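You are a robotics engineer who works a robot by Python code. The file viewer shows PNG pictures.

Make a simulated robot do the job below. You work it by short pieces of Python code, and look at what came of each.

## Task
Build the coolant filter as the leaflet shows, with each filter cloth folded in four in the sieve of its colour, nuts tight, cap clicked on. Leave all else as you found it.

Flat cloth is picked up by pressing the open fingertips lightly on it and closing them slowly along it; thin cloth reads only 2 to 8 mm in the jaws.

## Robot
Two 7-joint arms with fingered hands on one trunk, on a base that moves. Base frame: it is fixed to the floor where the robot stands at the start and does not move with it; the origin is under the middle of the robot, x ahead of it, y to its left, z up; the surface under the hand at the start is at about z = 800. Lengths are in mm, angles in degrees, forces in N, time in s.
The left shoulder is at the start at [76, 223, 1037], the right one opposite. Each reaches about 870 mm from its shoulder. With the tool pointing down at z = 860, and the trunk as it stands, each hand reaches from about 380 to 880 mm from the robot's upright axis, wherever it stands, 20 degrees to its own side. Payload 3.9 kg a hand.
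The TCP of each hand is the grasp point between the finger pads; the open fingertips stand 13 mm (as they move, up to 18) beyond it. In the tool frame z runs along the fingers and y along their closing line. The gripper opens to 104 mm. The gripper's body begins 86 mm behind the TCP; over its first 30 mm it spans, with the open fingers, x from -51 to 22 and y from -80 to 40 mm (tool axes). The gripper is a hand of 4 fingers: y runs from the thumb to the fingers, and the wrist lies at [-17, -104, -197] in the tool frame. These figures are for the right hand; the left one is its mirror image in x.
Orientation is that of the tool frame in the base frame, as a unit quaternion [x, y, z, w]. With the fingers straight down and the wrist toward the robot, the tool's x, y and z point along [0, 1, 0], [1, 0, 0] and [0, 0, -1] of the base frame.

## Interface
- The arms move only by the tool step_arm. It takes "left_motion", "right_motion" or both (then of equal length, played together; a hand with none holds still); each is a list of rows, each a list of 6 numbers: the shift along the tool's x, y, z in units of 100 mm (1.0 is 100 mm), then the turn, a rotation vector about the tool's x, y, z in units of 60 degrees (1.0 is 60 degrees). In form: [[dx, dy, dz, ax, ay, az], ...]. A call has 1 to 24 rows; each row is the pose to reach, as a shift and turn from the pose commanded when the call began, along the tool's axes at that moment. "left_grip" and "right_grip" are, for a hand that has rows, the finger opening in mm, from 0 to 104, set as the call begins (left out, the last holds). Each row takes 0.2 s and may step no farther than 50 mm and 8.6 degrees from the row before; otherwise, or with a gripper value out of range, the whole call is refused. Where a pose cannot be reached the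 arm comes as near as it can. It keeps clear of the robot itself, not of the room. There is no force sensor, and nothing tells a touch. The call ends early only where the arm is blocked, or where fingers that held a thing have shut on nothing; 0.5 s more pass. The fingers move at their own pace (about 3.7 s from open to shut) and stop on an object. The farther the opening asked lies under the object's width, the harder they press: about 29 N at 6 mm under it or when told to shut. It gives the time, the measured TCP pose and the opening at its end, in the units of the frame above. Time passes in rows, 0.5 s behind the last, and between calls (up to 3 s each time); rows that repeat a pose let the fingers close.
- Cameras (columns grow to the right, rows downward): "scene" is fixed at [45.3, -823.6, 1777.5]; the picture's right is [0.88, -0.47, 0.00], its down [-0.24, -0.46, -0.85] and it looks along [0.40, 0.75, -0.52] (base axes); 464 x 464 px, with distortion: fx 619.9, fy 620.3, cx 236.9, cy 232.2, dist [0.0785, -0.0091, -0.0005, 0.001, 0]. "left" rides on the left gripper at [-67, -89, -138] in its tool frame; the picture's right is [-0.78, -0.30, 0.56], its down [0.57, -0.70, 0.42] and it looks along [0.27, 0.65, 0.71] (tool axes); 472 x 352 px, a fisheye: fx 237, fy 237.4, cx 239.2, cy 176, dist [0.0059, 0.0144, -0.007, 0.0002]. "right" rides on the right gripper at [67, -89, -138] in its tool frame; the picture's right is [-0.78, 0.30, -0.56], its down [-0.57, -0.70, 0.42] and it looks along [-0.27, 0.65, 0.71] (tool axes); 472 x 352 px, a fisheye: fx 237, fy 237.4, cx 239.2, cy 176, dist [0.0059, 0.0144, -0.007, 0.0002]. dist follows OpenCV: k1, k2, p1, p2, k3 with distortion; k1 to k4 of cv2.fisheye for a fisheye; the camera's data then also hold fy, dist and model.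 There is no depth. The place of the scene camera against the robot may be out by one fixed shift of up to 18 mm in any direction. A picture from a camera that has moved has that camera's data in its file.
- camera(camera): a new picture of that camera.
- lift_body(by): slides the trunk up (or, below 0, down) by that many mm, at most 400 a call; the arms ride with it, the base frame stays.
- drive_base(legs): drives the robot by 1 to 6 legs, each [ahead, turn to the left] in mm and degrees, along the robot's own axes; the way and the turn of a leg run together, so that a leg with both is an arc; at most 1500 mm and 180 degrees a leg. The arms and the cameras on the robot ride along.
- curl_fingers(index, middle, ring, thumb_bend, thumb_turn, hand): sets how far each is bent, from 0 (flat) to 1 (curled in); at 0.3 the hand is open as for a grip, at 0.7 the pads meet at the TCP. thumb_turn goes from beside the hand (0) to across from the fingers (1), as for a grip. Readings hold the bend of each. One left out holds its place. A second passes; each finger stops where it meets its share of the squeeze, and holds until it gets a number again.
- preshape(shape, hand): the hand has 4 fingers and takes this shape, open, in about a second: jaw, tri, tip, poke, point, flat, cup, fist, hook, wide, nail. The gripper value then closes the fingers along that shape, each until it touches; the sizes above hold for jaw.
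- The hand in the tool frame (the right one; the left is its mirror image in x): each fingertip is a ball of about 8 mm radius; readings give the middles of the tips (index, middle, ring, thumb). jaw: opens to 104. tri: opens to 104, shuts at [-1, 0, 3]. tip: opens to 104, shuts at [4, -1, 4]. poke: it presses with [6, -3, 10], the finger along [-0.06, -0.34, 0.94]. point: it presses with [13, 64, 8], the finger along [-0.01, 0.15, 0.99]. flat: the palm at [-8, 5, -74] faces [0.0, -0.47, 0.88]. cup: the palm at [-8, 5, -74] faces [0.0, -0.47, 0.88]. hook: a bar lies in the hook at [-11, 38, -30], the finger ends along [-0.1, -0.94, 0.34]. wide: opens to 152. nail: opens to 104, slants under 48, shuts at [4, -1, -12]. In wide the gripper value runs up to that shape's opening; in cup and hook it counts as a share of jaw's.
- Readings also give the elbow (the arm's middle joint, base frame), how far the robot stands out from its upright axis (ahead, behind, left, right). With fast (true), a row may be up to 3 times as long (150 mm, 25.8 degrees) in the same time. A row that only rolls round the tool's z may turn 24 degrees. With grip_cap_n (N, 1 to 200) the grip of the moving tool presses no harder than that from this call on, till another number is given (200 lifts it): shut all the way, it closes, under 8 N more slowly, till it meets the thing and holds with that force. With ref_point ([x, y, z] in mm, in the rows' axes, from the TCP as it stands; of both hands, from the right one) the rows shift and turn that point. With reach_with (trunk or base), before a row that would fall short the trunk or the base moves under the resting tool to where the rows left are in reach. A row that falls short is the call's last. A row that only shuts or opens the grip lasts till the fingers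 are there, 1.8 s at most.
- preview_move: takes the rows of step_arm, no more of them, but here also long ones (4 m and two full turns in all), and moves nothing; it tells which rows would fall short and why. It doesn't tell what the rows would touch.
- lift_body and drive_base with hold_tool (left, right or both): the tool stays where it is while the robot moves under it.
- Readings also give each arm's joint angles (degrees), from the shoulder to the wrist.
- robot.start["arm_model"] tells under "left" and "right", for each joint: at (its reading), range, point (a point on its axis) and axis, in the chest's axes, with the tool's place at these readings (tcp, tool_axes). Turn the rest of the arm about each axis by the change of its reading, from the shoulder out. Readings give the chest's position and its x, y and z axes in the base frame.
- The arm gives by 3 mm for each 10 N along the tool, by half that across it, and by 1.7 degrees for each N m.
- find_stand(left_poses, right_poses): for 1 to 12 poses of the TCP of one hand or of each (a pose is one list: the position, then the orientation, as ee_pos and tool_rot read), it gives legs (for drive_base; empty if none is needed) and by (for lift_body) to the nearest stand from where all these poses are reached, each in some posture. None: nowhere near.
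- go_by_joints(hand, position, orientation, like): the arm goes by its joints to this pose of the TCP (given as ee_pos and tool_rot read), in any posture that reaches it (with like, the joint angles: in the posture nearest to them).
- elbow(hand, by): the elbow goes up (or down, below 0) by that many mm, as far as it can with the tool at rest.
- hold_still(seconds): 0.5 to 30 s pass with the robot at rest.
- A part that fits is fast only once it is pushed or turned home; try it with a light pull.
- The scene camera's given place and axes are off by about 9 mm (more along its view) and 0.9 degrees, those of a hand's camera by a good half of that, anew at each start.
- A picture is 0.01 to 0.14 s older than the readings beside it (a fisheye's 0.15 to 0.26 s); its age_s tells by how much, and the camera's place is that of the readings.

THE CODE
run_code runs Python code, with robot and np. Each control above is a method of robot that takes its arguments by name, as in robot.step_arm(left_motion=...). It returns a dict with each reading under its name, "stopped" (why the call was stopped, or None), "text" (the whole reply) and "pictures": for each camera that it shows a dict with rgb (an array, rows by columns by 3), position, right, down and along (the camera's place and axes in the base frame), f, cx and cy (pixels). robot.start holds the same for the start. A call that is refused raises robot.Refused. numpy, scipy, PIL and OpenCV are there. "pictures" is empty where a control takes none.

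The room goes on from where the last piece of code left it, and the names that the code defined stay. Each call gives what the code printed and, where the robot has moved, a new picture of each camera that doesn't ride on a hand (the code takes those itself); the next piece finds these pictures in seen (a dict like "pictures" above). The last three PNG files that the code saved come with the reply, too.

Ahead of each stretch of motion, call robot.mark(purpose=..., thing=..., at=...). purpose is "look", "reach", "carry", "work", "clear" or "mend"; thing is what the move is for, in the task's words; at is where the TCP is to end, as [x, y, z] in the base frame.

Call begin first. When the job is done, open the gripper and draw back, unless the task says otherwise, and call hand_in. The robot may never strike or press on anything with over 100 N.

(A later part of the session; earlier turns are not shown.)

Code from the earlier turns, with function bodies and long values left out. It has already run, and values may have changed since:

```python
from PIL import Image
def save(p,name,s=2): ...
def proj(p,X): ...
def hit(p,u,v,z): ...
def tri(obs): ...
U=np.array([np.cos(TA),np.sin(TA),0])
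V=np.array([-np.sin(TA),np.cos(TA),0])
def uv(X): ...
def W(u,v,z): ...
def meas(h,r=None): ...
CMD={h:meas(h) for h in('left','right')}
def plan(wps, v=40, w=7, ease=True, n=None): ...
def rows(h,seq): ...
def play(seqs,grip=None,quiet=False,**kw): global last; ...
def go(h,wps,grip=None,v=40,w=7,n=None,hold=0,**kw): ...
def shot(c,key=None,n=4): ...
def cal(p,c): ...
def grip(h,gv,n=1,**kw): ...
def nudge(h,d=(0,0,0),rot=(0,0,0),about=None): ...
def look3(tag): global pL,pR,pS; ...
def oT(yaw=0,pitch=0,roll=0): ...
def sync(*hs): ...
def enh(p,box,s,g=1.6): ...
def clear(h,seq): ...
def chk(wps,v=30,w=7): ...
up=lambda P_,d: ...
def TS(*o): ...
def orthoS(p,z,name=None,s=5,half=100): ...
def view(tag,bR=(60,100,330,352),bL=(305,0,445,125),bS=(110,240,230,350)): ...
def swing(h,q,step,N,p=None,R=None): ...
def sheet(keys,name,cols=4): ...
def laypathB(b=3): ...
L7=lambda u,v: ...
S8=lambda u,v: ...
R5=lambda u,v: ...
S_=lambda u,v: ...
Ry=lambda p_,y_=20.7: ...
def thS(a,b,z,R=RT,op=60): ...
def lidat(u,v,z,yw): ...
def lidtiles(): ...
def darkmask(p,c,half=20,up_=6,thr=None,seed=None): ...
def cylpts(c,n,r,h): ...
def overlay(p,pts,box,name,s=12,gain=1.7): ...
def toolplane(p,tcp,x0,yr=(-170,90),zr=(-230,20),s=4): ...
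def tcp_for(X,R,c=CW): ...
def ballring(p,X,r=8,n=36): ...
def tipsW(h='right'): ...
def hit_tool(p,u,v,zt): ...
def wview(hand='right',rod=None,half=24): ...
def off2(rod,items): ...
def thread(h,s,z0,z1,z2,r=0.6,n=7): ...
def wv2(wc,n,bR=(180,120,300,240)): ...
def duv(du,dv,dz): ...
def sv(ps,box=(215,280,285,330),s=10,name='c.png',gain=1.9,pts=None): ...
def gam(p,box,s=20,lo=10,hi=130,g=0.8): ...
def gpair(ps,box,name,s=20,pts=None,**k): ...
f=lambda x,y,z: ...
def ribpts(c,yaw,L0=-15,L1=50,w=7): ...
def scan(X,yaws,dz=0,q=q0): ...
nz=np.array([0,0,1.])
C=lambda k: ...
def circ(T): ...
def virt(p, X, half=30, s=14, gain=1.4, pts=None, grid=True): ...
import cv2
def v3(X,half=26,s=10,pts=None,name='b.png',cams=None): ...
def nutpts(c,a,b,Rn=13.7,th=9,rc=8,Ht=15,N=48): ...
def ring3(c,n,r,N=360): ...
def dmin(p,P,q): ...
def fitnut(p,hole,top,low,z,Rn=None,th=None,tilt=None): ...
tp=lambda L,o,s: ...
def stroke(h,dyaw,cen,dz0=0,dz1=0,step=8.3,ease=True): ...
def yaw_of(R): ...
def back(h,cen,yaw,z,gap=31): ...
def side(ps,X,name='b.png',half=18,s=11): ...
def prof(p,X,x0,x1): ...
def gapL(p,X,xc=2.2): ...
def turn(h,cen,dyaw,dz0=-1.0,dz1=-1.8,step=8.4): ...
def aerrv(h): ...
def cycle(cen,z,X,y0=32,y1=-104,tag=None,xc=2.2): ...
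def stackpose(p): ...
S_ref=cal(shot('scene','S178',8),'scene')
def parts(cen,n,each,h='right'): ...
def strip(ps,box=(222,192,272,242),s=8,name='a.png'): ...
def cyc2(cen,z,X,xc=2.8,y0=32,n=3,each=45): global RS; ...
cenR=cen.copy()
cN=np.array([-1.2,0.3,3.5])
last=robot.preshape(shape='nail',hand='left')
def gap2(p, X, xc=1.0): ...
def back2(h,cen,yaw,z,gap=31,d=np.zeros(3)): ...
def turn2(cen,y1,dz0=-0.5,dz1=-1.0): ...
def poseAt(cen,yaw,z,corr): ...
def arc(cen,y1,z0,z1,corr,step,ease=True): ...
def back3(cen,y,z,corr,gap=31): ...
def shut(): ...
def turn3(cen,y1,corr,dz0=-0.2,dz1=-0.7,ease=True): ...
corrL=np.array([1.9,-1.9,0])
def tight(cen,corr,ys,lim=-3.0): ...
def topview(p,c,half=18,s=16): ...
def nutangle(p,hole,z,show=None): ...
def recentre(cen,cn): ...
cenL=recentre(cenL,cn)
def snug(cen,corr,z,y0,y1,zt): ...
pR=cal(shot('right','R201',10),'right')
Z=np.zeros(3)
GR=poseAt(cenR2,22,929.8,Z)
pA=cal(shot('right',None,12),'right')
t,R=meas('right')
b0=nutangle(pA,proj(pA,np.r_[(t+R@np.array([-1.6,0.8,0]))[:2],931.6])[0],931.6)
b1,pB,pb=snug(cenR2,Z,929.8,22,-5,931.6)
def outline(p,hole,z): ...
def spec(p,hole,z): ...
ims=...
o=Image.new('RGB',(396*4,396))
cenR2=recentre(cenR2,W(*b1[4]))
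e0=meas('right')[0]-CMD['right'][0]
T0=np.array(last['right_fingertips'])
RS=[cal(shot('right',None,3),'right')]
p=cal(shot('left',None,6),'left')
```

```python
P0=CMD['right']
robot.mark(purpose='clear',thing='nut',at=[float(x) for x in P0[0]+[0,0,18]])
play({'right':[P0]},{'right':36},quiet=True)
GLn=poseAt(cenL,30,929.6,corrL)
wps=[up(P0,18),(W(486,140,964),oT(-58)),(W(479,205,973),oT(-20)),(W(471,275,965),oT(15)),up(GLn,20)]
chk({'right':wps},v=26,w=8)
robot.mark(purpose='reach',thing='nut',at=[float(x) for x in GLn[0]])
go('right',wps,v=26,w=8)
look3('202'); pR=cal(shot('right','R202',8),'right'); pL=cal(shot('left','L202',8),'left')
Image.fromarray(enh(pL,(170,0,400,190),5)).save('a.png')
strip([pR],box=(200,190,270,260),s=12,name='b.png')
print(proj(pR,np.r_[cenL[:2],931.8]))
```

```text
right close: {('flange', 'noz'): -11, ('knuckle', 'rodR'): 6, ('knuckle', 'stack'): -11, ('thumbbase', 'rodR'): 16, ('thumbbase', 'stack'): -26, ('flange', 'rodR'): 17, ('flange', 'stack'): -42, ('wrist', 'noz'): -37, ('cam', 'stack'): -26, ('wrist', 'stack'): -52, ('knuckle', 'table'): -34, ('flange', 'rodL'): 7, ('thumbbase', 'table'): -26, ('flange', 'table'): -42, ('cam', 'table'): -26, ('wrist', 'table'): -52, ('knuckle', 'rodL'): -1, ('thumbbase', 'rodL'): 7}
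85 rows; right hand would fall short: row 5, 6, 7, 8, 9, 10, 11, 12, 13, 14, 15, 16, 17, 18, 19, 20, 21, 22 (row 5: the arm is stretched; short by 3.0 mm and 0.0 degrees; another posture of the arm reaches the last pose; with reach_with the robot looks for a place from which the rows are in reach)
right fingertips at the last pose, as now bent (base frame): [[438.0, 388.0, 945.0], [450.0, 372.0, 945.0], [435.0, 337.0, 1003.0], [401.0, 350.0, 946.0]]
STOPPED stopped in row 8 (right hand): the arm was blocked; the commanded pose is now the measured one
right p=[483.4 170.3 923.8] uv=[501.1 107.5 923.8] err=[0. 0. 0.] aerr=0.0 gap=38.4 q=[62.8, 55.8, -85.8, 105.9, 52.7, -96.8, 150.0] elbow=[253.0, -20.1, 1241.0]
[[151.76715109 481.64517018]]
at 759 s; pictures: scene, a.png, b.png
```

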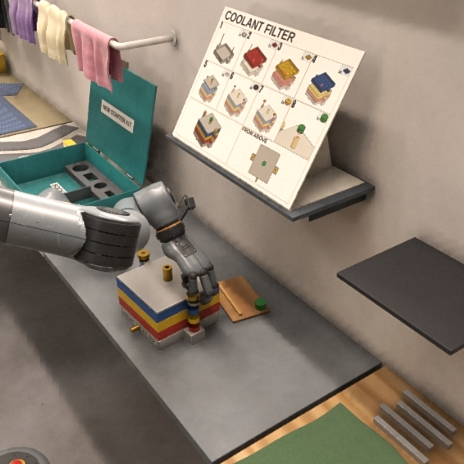

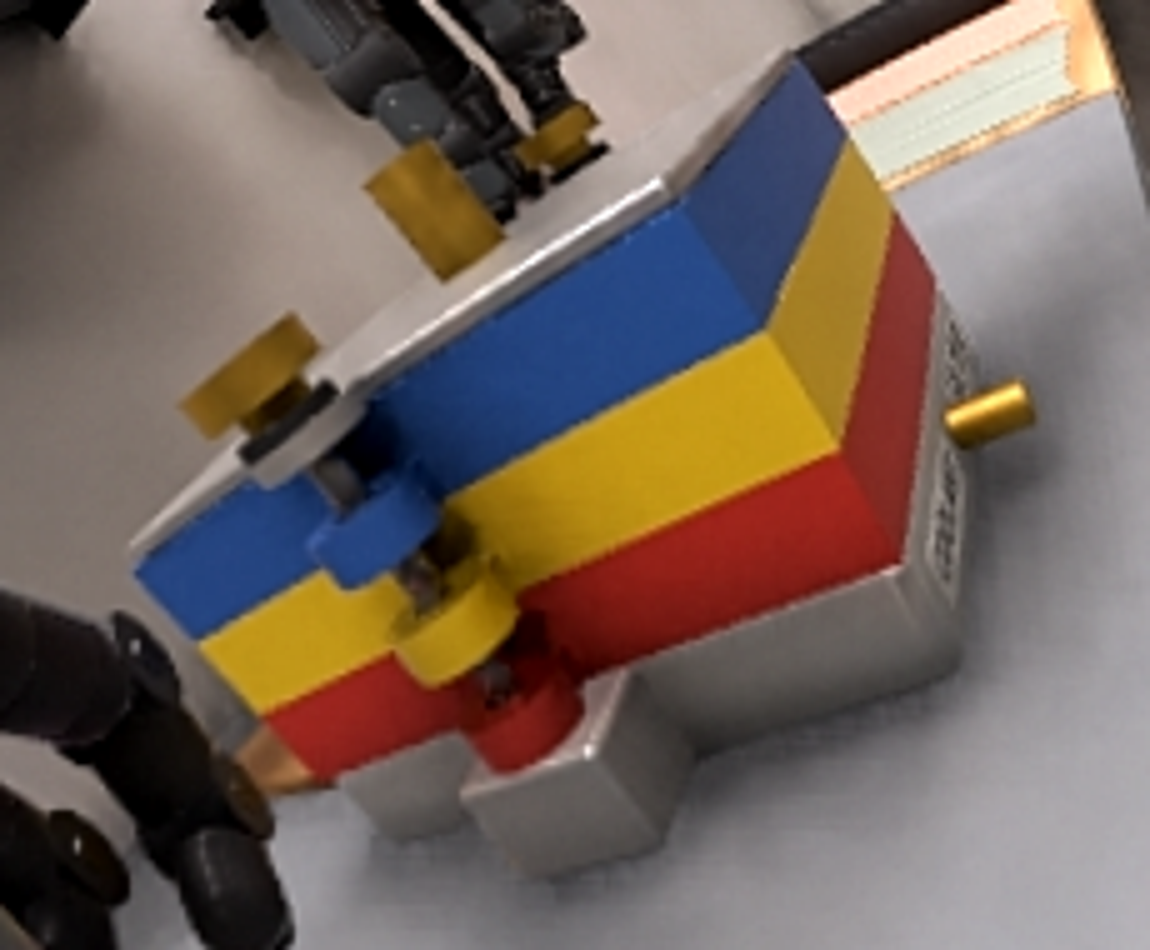

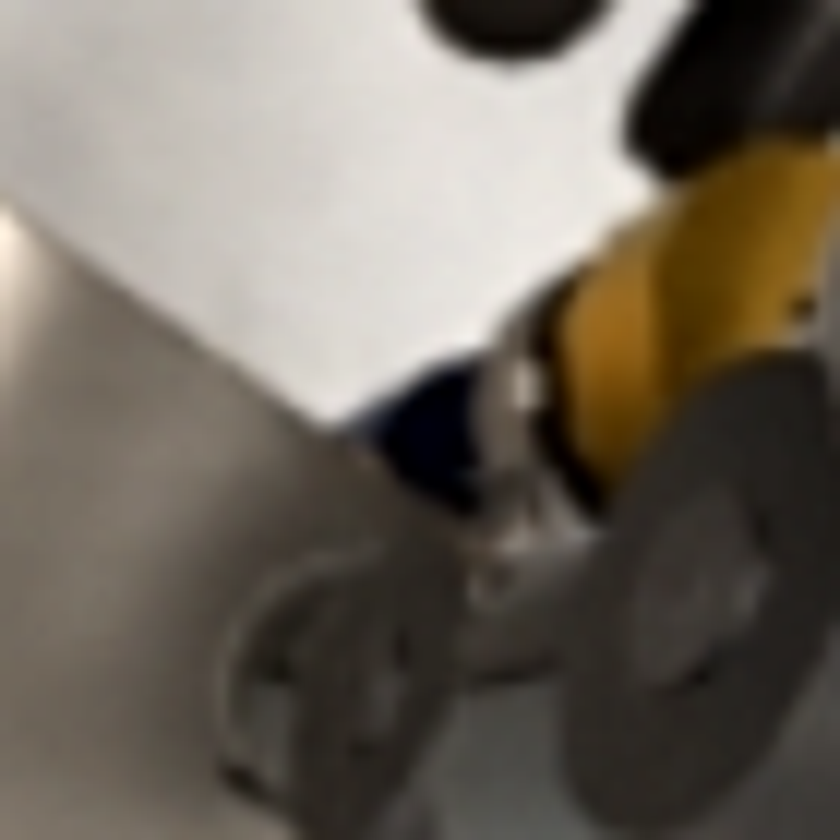

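```python
for p_,R_ in wps: print(np.round(p_,1),round(yaw_of(R_),1))
print(P0[0]); print(last['text'])
```

```text
[474.6 164.8 947.8] -86.0
[464.3 200.6   0. ] -58.0
[449.1 264.2   0. ] -20.0
[432.2 332.6   0. ] 15.0
[422.7 365.1 949.6] 30.0
[474.58476364 164.82648871 929.8       ]
time_s: 759.1
left_ee_pos: [389.3, 465.2, 852.3]
left_tool_rot: [0.893, 0.394, 0.087, 0.197]
left_finger_gap: 30.9
left_shape: nail
left_bend: [0.7, 0.93, 0.95, 0.5, 1.0]
left_fingertips: [[-9.2, 23.0, -12.2], [10.2, -2.8, -45.7], [30.6, -7.6, -54.5], [-1.0, -24.0, -12.9]]
left_joint angles: [4.1, 44.2, -45.9, 110.8, 31.7, -18.3, 1.2]
left_elbow: [-25.9, 766.0, 1067.8]
right_ee_pos: [483.4, 170.3, 923.8]
right_tool_rot: [0.99, 0.136, 0.017, -0.018]
right_finger_gap: 38.4
right_shape: tri
right_bend: [0.55, 0.56, 0.95, 0.55, 1.0]
right_fingertips: [[8.7, 26.7, 4.1], [-11.9, 26.7, 4.0], [-29.7, -7.3, -53.3], [1.2, -29.7, 2.9]]
right_joint angles: [62.8, 55.8, -85.8, 105.9, 52.7, -96.8, 150.0]
right_elbow: [253.0, -20.1, 1241.0]
right joints allow a turn about the tool's z of: [30.0, -360.0]
trunk travel left (down, up): [-742.0, 198.0]
robot x, y, heading: [-95.1, 350.8, 6.1]
stands out: [620.0, 240.0, 490.0, 480.0]
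chest position: [-94.1, 348.2, 1288.0]
chest axes: [[0.9945, 0.1045, 0.0003], [-0.1045, 0.9945, 0.0001], [-0.0003, -0.0002, 1.0]]
stopped in row 8 (right hand): the arm was blocked; the commanded pose is now the measured one
at 759 s; pictures: none, as the robot has not moved
```

```python
Z=np.array([0,0,1.]); Z0=np.zeros(3); print(W(486,140,964),U,V)
_play=play
def play(seqs,grip=None,quiet=False,zmin=790,**kw):
    for h in seqs:
        assert min(p[2] for p,R in seqs[h])>zmin, 'path too low'
        assert len(seqs[h])<40,'path too long'
    return _play(seqs,grip,quiet,**kw)
sync('right'); P0=CMD['right']
robot.mark(purpose='mend',thing='nut',at=[float(x) for x in P0[0]+[0,0,26]])
play({'right':[up(P0,d) for d in (4,12,21,26)]})
look3('203'); pL=cal(shot('left','L203',8),'left'); pS=cal(shot('scene','S203',8),'scene')
Image.fromarray(enh(pL,(170,0,400,190),5)).save('a.png')
save(pR,'b.png',2)
sv([S_ref,pS],box=(105,235,275,355),s=5,gain=1.1,name='c.png')
```

```text
[464.27165389 200.61862174 964.        ] [0.99189444 0.12706461 0.        ] [-0.12706461  0.99189444  0.        ]
right p=[482.7 169.2 947.6] uv=[500.3 106.5 947.6] err=[-0.7 -1.1 -2.2] aerr=0.6 gap=37.7 q=[64.7, 57.3, -85.1, 108.1, 54.6, -99.0, 149.8] elbow=[254.2, -22.9, 1253.9]
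at 761 s; pictures: scene, a.png, b.png, c.png
```

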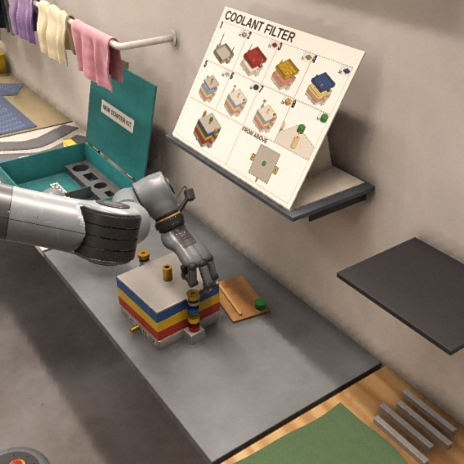

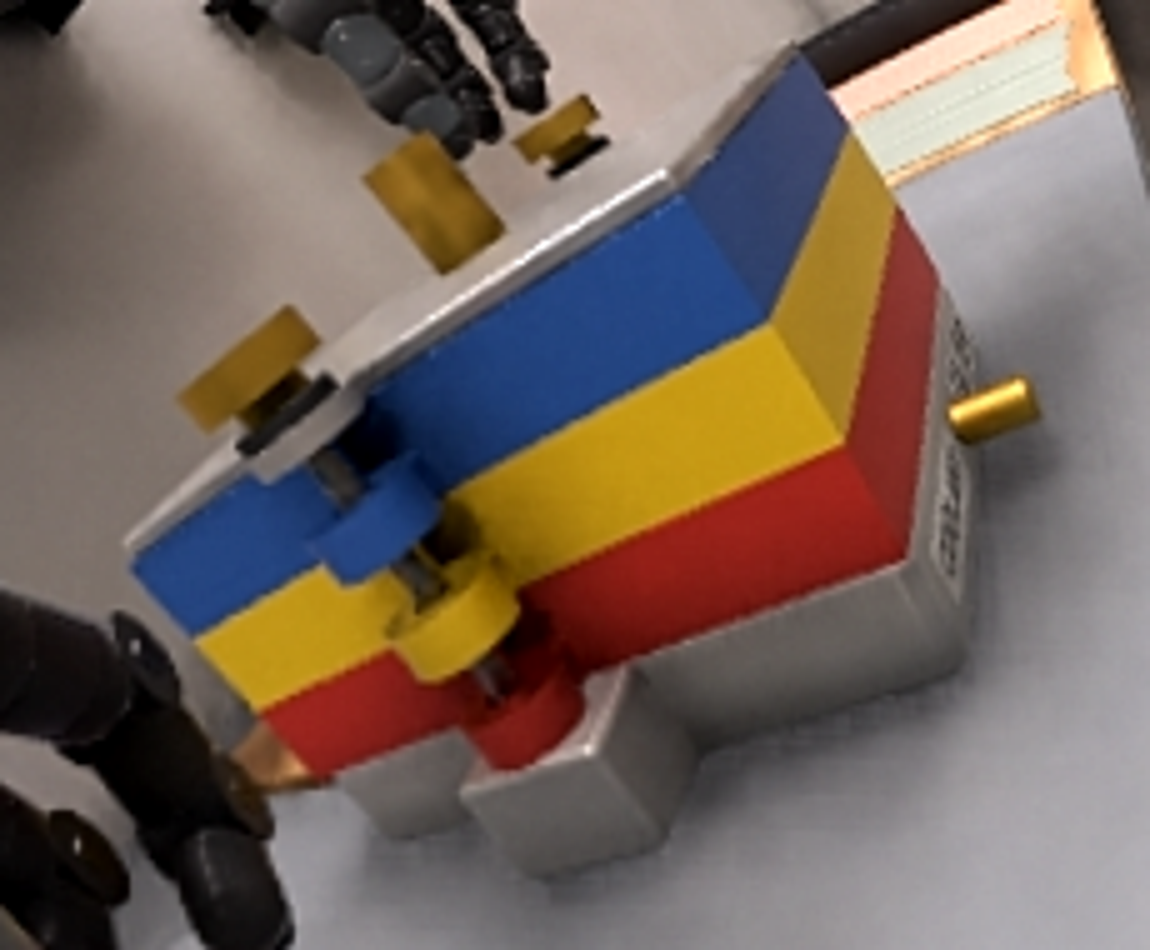

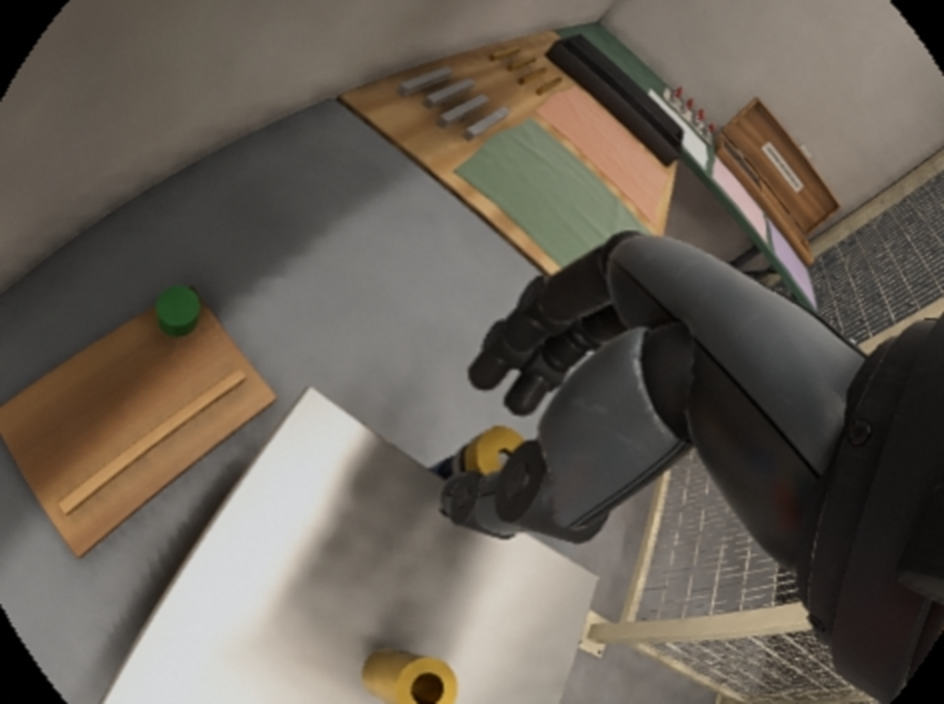

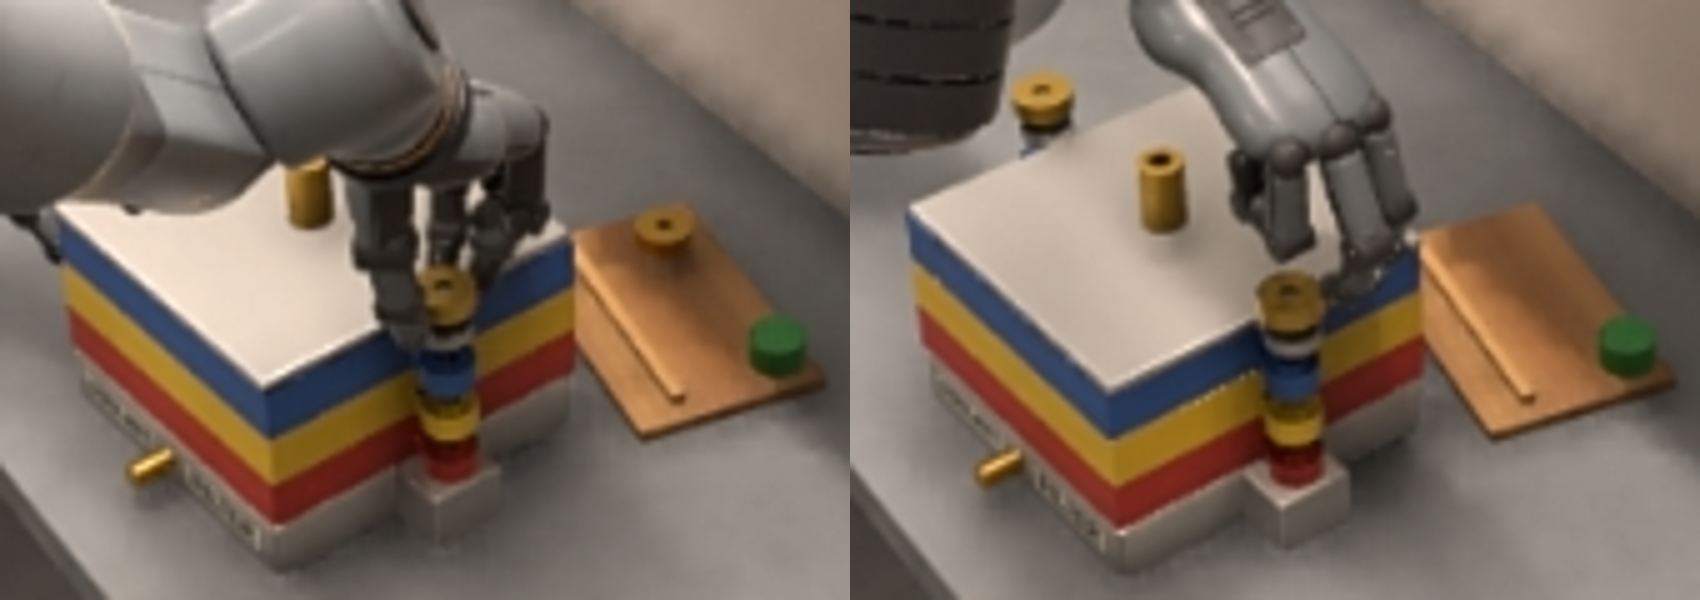

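```python
wps=[(W(494,142,965),oT(-56)),(W(481,205,973),oT(-20)),(W(471,275,965),oT(15)),up(GLn,20)]
s=plan({'right':wps},26,8); print(clear('right',s['right']),len(s['right']),min(p[2] for p,R in s['right']))
tx=robot.preview_move(right_motion=rows('right',s['right']))['text']; print(tx)
assert 'every row' in tx and not clear('right',s['right'])
robot.mark(purpose='reach',thing='nut',at=[float(x) for x in GLn[0]])
play(s)
pR=cal(shot('right','R204',8),'right')
strip([pR],box=(200,190,270,260),s=12,name='b.png')
print(proj(pR,np.r_[cenL[:2],931.8]))
```

```text
{} 15 949.6000000000001
every row is in reach
right fingertips at the last pose, as now bent (base frame): [[439.0, 387.0, 941.0], [451.0, 371.0, 941.0], [435.0, 337.0, 1000.0], [400.0, 347.0, 943.0]]
right p=[422.5 364.6 944.5] uv=[465.4 308.  944.5] err=[-0.2 -0.5 -5.1] aerr=0.8 gap=37.7 q=[72.3, 58.3, -100.0, 119.8, 28.5, -44.4, 75.8] elbow=[259.9, -18.9, 1279.0]
[[235.64495805 220.75444305]]
at 764 s; pictures: scene, b.png
```

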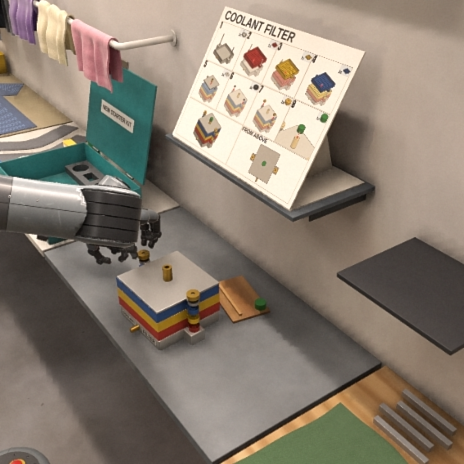

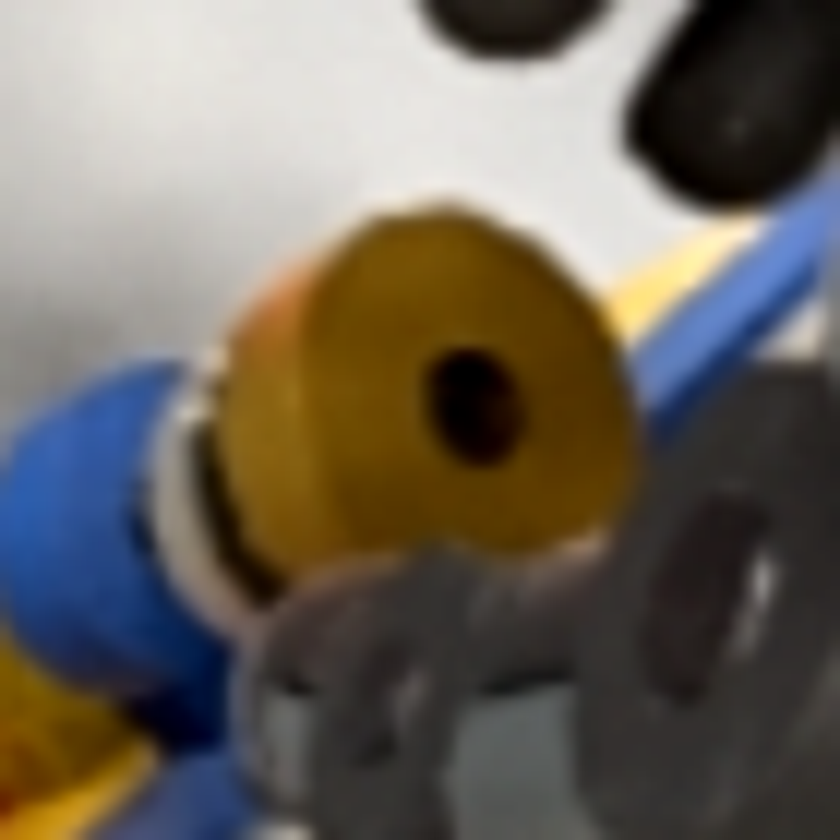

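```python
t,R=meas('right'); CMD['right']=(t-np.array([-0.5,-0.7,-0.3]),R)
cn=hit(pR,200+475/12-.5,190+407/12-.5,931.8); print(uv(cn))
t0=poseAt(cenL,30,0,corrL)[0]+np.array([-0.5,-0.7,0]); d=cn-(t0+oT(30)@np.array([-1.6,0.8,0])); d[2]=0; print(d)
cenL2=cenL+d
GLn=poseAt(cenL2,30,929.6,corrL)
robot.mark(purpose='work',thing='nut',at=[float(x) for x in GLn[0]])
go('right',[up(GLn,8),GLn],grip=33,v=6)
pA=cal(shot('right',None,4),'right')
shut(); e0=meas('right')[0]-CMD['right'][0]; T0=np.array(last['right_fingertips']); print('shut',T0[[0,1,3]].tolist(),e0.round(1),aerrv('right'))
RS=[pA,cal(shot('right',None,3),'right')]; strip(RS,s=10)
```

```text
[467.9 304.2 931.8]
[ 1.59538233 -2.37539142  0.        ]
right p=[424.  361.4 929.3] uv=[466.5 304.6 929.3] err=[-0.3 -1.3 -0.3] aerr=0.2 gap=33.0 q=[70.4, 57.8, -100.7, 117.8, 25.7, -42.4, 77.0] elbow=[259.0, -19.9, 1269.9]
shut [[7.9, 15.9, 4.3], [-10.7, 18.5, 3.8], [0.4, -18.2, 2.9]] [-0.9 -0.7 -0.3] [-0.1   0.05 -0.12]
at 767 s; pictures: scene, a.png
```

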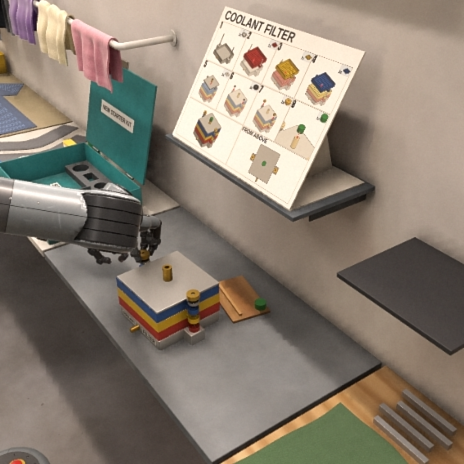

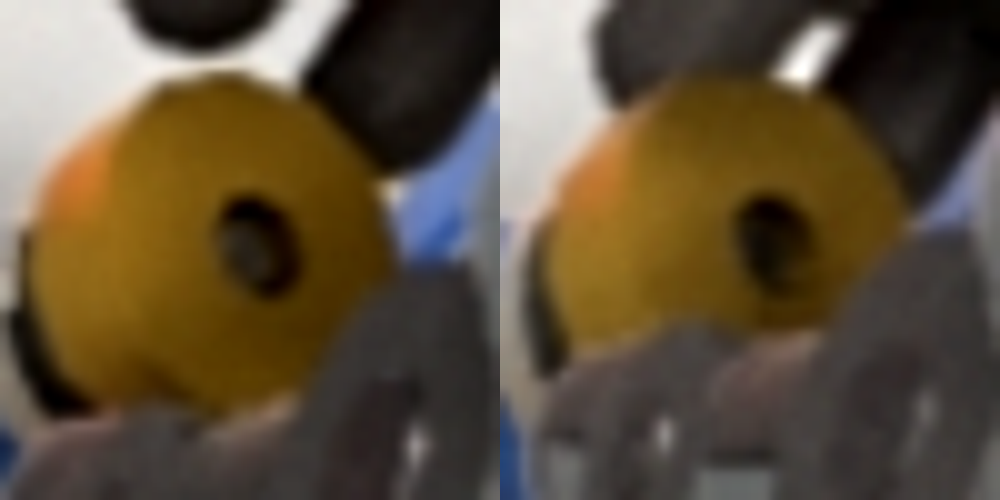

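```python
RS=[]
for y in (13,-3,-19,-35,-50):
    turn3(cenL2,y,corrL,0,0,ease=False); RS.append(cal(shot('right',None,3),'right'))
    e=meas('right')[0]-CMD['right'][0]-e0; T=np.array(last['right_fingertips'])
    if np.linalg.norm(e[:2])>4.5 or np.abs(T-T0)[[0,1],1].max()>5 or T[3,0]<-6.5 or last['stopped']: print('resists'); break
strip(RS[-4:])
p=cal(shot('left',None,6),'left'); Image.fromarray(enh(p,(170,0,400,190),5)).save('b.png')
```

```text
yaw 13 twist [0.29 0.22 0.32] err [-1.7  1.6 -0.5] gap 16.0 [[8.1, 14.4, 4.4], [-10.9, 19.0, 3.3], [-4.8, -17.7, 3.0]] None
  yaw -3 twist [0.4  0.1  1.21] err [-2.2  4.1 -0.6] gap 16.0 [[7.8, 13.4, 2.9], [-11.7, 20.1, 3.8], [-7.4, -18.5, 1.6]] None
resists
at 769 s; pictures: scene, a.png, b.png
```

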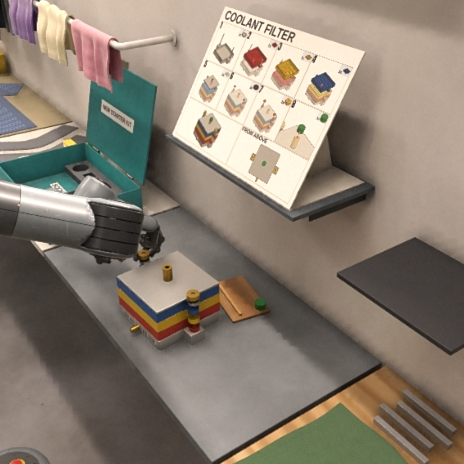

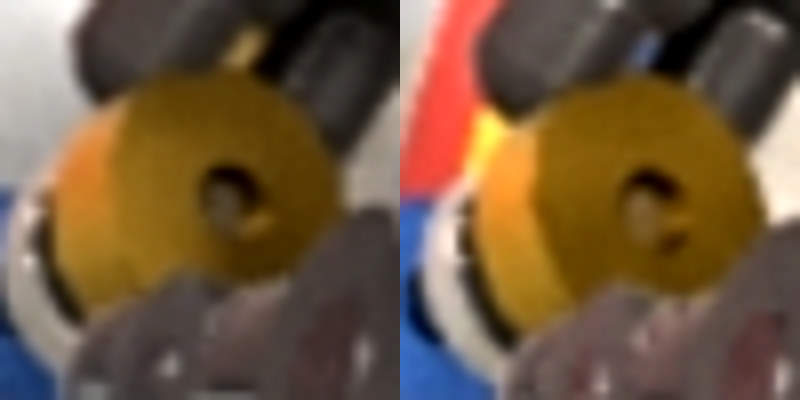

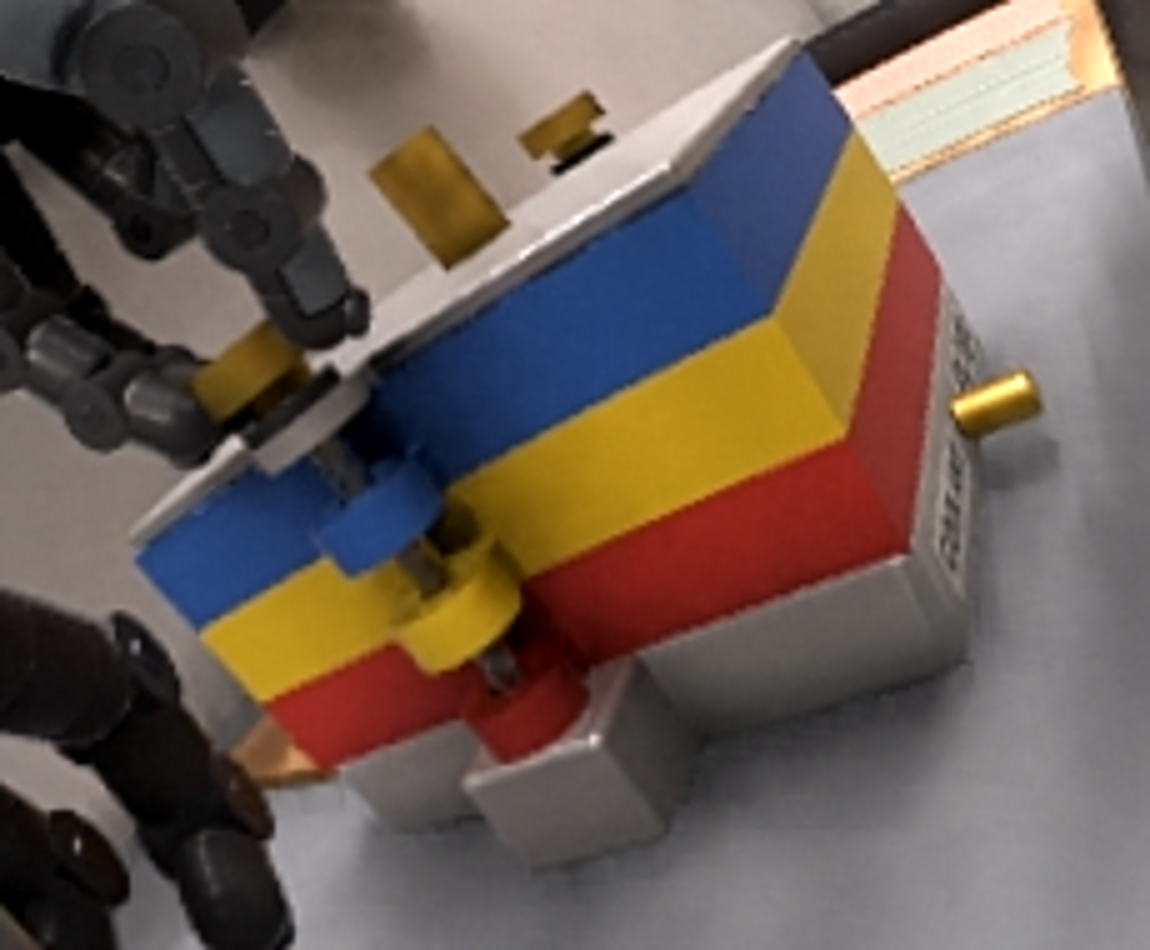

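```python
X,res=tri([(C('R203'),88.5,153.3),(C('S203'),260,301.6),(C('R182'),37,178.5)]); print('cap',uv(X),res)
P0=CMD['right']
robot.mark(purpose='clear',thing='nut',at=[float(x) for x in P0[0]+[0,0,18]])
play({'right':[P0]},{'right':36},quiet=True)
RN=oT(12,0)
G=tcp_for(np.r_[X[:2],816.5]+[0.6,1.2,0.3],RN,cN)
wps=[up(P0,19),(W(535,255,950),oT(2)),(W(605,180,934),oT(8)),(W(658,116,905),oT(12)),up(G,32)]
s=plan({'right':wps},28,7); print(clear('right',s['right']),len(s['right']),min(p[2] for p,R in s['right']))
tx=robot.preview_move(right_motion=rows('right',s['right']))['text']; print(tx)
assert 'every row' in tx and min(list(clear('right',s['right']).values())+[99])>8
robot.mark(purpose='reach',thing='cap',at=[float(x) for x in G[0]])
play(s)
look3('205')
overlay(pR,np.r_[cylpts(np.r_[X[:2],814.3],nz,14,16)],(170,150,300,280),'a.png',s=7,gain=1.9)
Image.fromarray(enh(pL,(170,0,400,190),5)).save('b.png')
```

```text
cap [668.6 100.5 823.1] [1.7 1.9 0.6]
{} 14 852.3
every row is in reach
right fingertips at the last pose, as now bent (base frame): [[670.0, 202.0, 848.0], [678.0, 184.0, 848.0], [653.0, 155.0, 906.0], [624.0, 177.0, 849.0]]
right p=[649.8 185.3 851.4] uv=[668.1 101.2 851.4] err=[-0.5 -1.5 -0.9] aerr=0.4 gap=36.7 q=[68.2, 45.6, -103.0, 64.1, 64.0, -18.5, 47.4] elbow=[277.1, 28.0, 1232.9]
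at 774 s; pictures: scene, a.png, b.png
```

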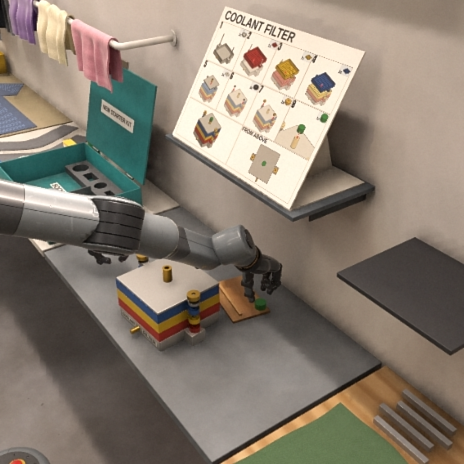

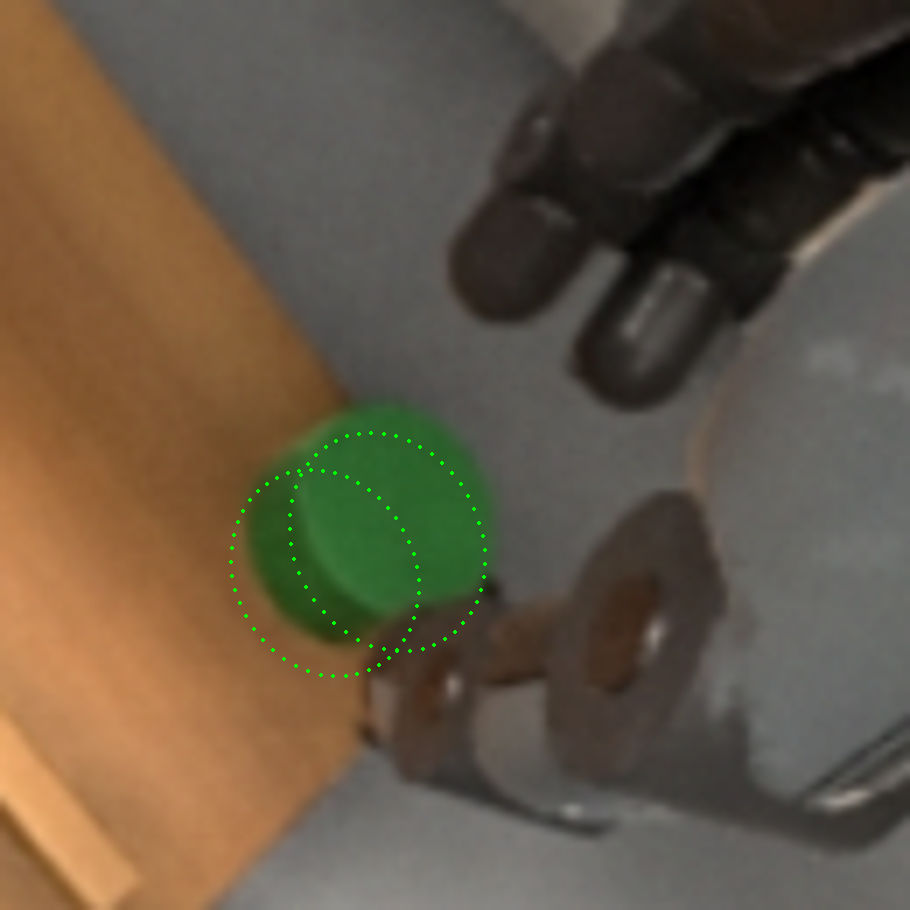

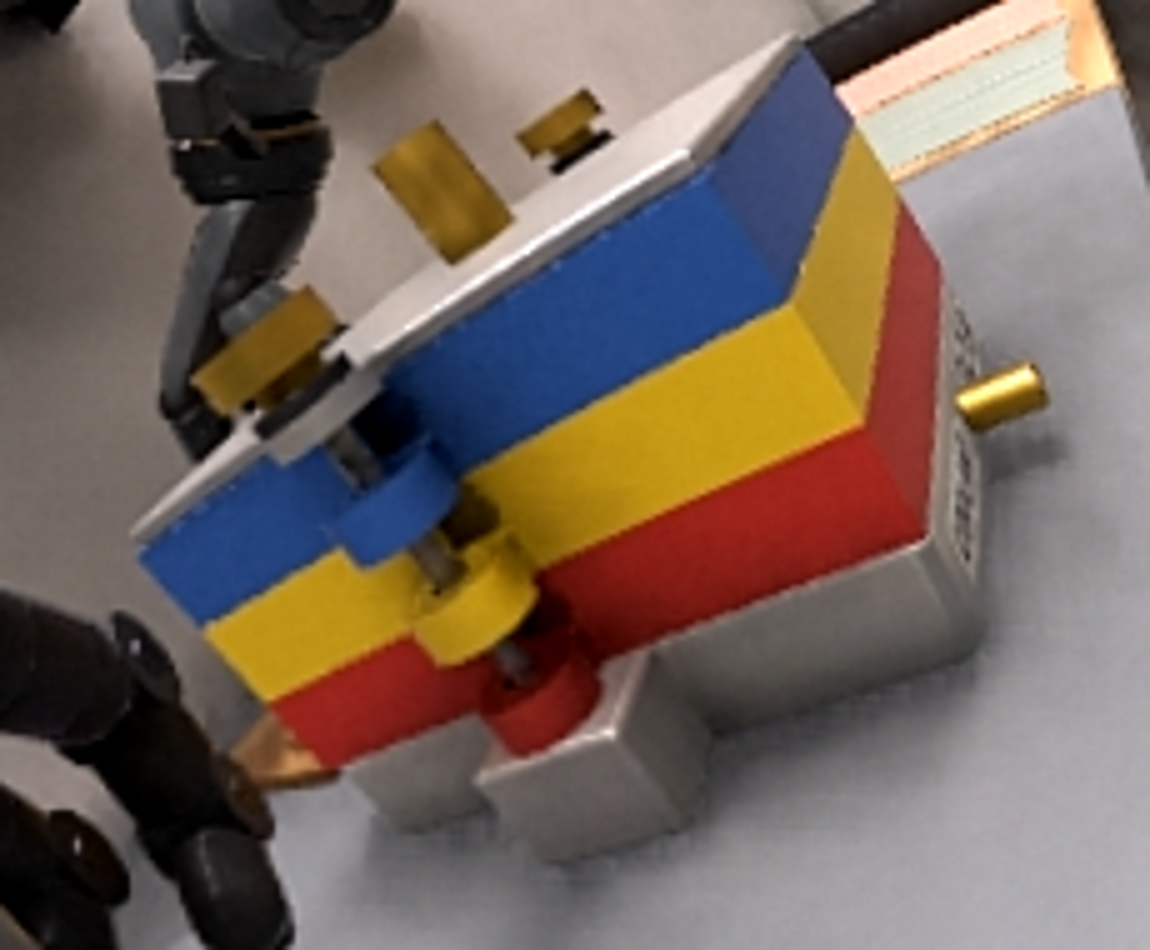

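```python
a=(pR,170+395/7-.5,150+511/7-.5)
X,res=tri([a,(pS,260,301.6)]); print(uv(X),res)
Xc=hit(*a,822.5); print(uv(Xc))
t,R=meas('right'); err=t-CMD['right'][0]
G=tcp_for(np.r_[(Xc[:2]+X[:2])/2,816.6]-err*[1,1,0.6],RN,cN); print(uv(G[0]))
robot.mark(purpose='reach',thing='cap',at=[float(x) for x in G[0]])
go('right',[up(G,17),G],v=9)
T=tipsW(); print([uv(t) for t in T])
pR=cal(shot('right','R206'),'right')
overlay(pR,np.r_[cylpts(np.r_[Xc[:2],814.5],nz,13.5,16)],(190,160,300,270),'a.png',s=8,gain=1.9)
```

```text
[672.  102.1 822. ] [0.3 0.3]
[672.1 102.2 822.5]
[672.2 104.7 820.6]
right p=[653.1 187.1 820.1] uv=[671.6 102.6 820.1] err=[-0.4 -2.2 -0.5] aerr=0.4 gap=36.7 q=[65.6, 39.8, -103.5, 55.7, 68.1, -15.9, 43.0] elbow=[278.0, 49.1, 1208.9]
[array([694.9, 116.2, 815.9]), array([699.2,  97.2, 815.9]), array([671.2,  71.8, 874.7]), array([644.7,  96.6, 817.2])]
at 776 s; pictures: scene, a.png
```

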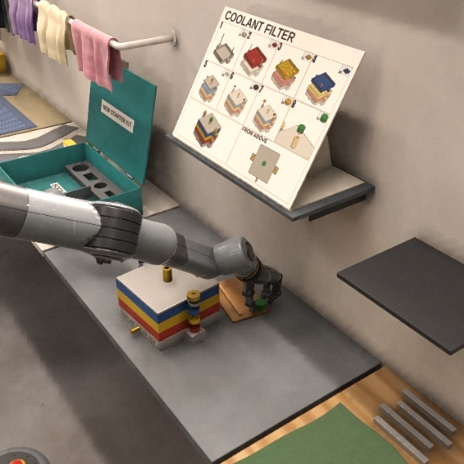

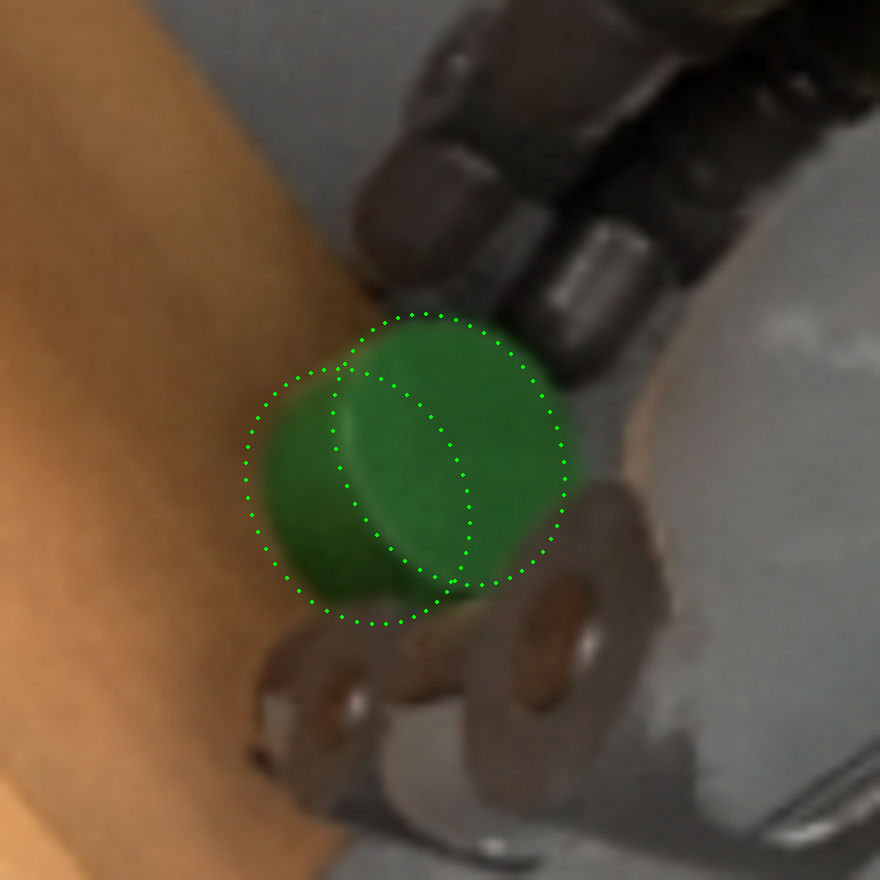

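```python
grip('right',0,n=1,grip_cap_n=18); print(last['right_fingertips'])
pR=cal(shot('right','R207'),'right'); strip([pR],box=(210,185,275,250),s=10)
pS=cal(shot('scene','S207',12),'scene'); pL=cal(shot('left','L207',6),'left')
NZ=W(476,203,945.5)
v3(NZ-[0,0,10],half=26,s=10,cams=(('L',pL),('S',pS)))
```

```text
right p=[653.1 187.1 820.3] uv=[671.6 102.6 820.3] err=[-0.4 -2.2 -0.3] aerr=0.4 gap=21.1 q=[65.6, 39.8, -103.5, 55.8, 67.9, -15.9, 43.2] elbow=[278.0, 49.1, 1208.9]
[[8.2, 15.4, 4.1], [-10.7, 16.7, 4.3], [-30.7, -6.6, -58.7], [0.5, -20.0, 2.3]]
L right= [-0.769 -0.64 ] elev -0.4
S right= [ 0.942 -0.335] elev 35.3
at 777 s; pictures: scene, a.png, b.png
```

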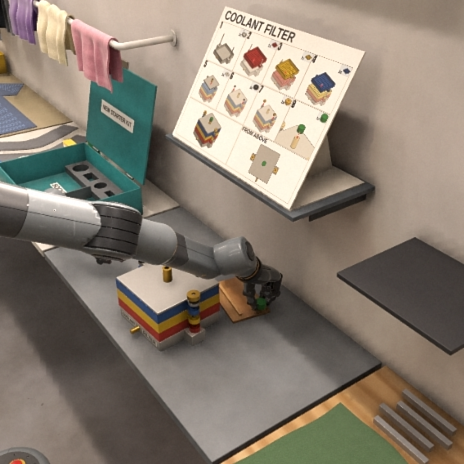

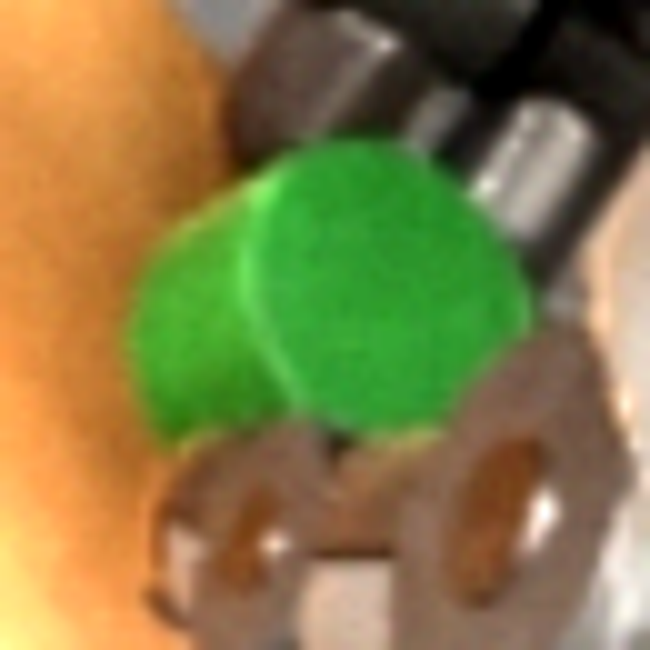

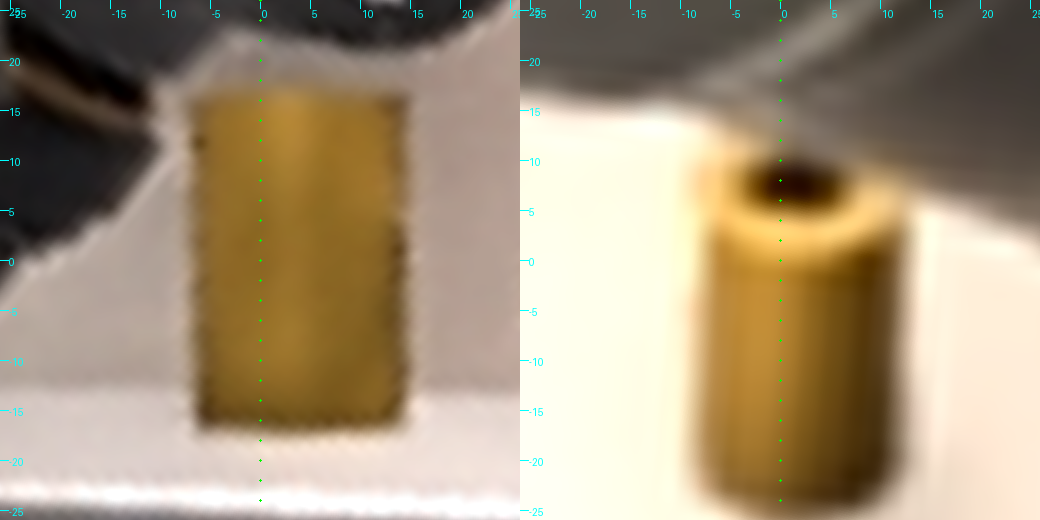

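```python
NZ=NZ+np.array([0.7,-4.5,0]); print(uv(NZ))
RP=oT(18,0); cC=np.array([-1.5,0,-3.0])
H=tcp_for(NZ+[0.4,1.2,16+7],RP,cC); print(uv(H[0]))
P0=CMD['right']
wps=[up(P0,14),(W(660,112,880),oT(13)),(W(615,145,930),oT(15)),(W(550,178,961),oT(17)),(W(505,194,969),RP),H]
s=plan({'right':wps},26,7); s['right'].append(s['right'][-1]); print(clear('right',s['right']),len(s['right']))
tx=robot.preview_move(right_motion=rows('right',s['right']))['text']; print(tx)
assert 'every row' in tx and min(list(clear('right',s['right']).values())+[99])>8
robot.mark(purpose='carry',thing='cap',at=[float(x) for x in H[0]-[0,0,20]])
play(s); print(last['right_fingertips'])
look3('208'); pS=cal(shot('scene','S208',12),'scene'); pL=cal(shot('left','L208',8),'left')
v3(NZ+[0,0,3],half=28,s=9)
```

```text
[476.1 198.4 945.5]
[476.2 201.  965.5]
{} 14
every row is in reach
right fingertips at the last pose, as now bent (base frame): [[458.0, 273.0, 962.0], [467.0, 256.0, 962.0], [453.0, 228.0, 1025.0], [428.0, 250.0, 964.0]]
right p=[447.2 257.9 966.4] uv=[476.3 199.  966.4] err=[ 0.4 -2.   0.9] aerr=0.2 gap=20.1 q=[66.2, 75.3, -94.9, 125.3, 29.7, -43.0, 75.4] elbow=[203.1, -83.8, 1300.0]
[[8.2, 15.4, 4.1], [-10.7, 16.7, 4.3], [-29.9, -5.6, -64.6], [-0.5, -18.8, 2.3]]
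R right= [-0.186 -0.983] elev 53.1
L right= [-0.773 -0.634] elev -2.7
S right= [ 0.942 -0.337] elev 34.9
at 780 s; pictures: scene, b.png
```

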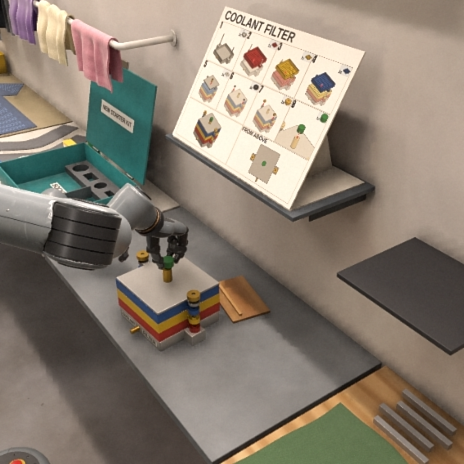

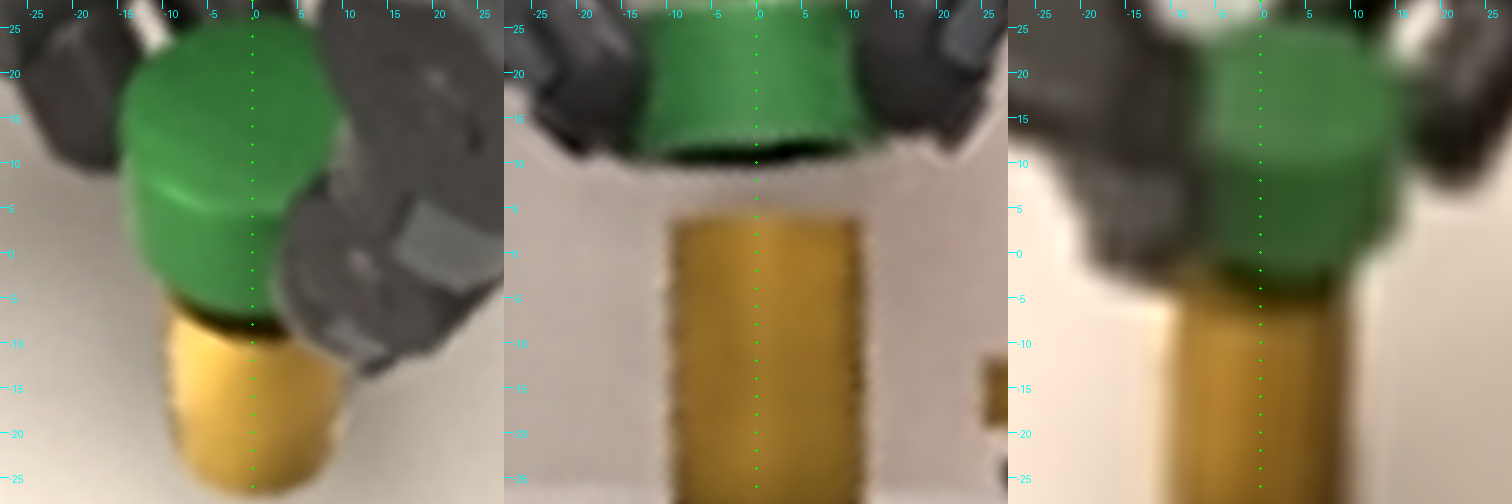

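```python
t,R=meas('right'); P0=CMD['right']; bot=P0[0]+P0[1]@np.array([-1.5,0,13])
P1=nudge('right',d=(-2.5,0,-4.2),rot=(0.634*2.3,-0.773*2.3,0),about=bot)
go('right',[P1],v=2,hold=1)
look3('209'); pS=cal(shot('scene','S209',12),'scene'); pL=cal(shot('left','L209',10),'left')
v3(NZ+[0,0,6],half=24,s=11)
```

```text
right p=[443.9 257.5 962.1] uv=[473.  199.  962.1] err=[-0.  -2.1  0.8] aerr=0.5 gap=20.1 q=[63.4, 76.0, -94.1, 125.5, 24.7, -41.4, 78.1] elbow=[196.8, -88.9, 1293.9]
R right= [-0.142 -0.99 ] elev 50.1
L right= [-0.773 -0.634] elev -3.2
S right= [ 0.942 -0.337] elev 34.8
at 781 s; pictures: scene, b.png
```

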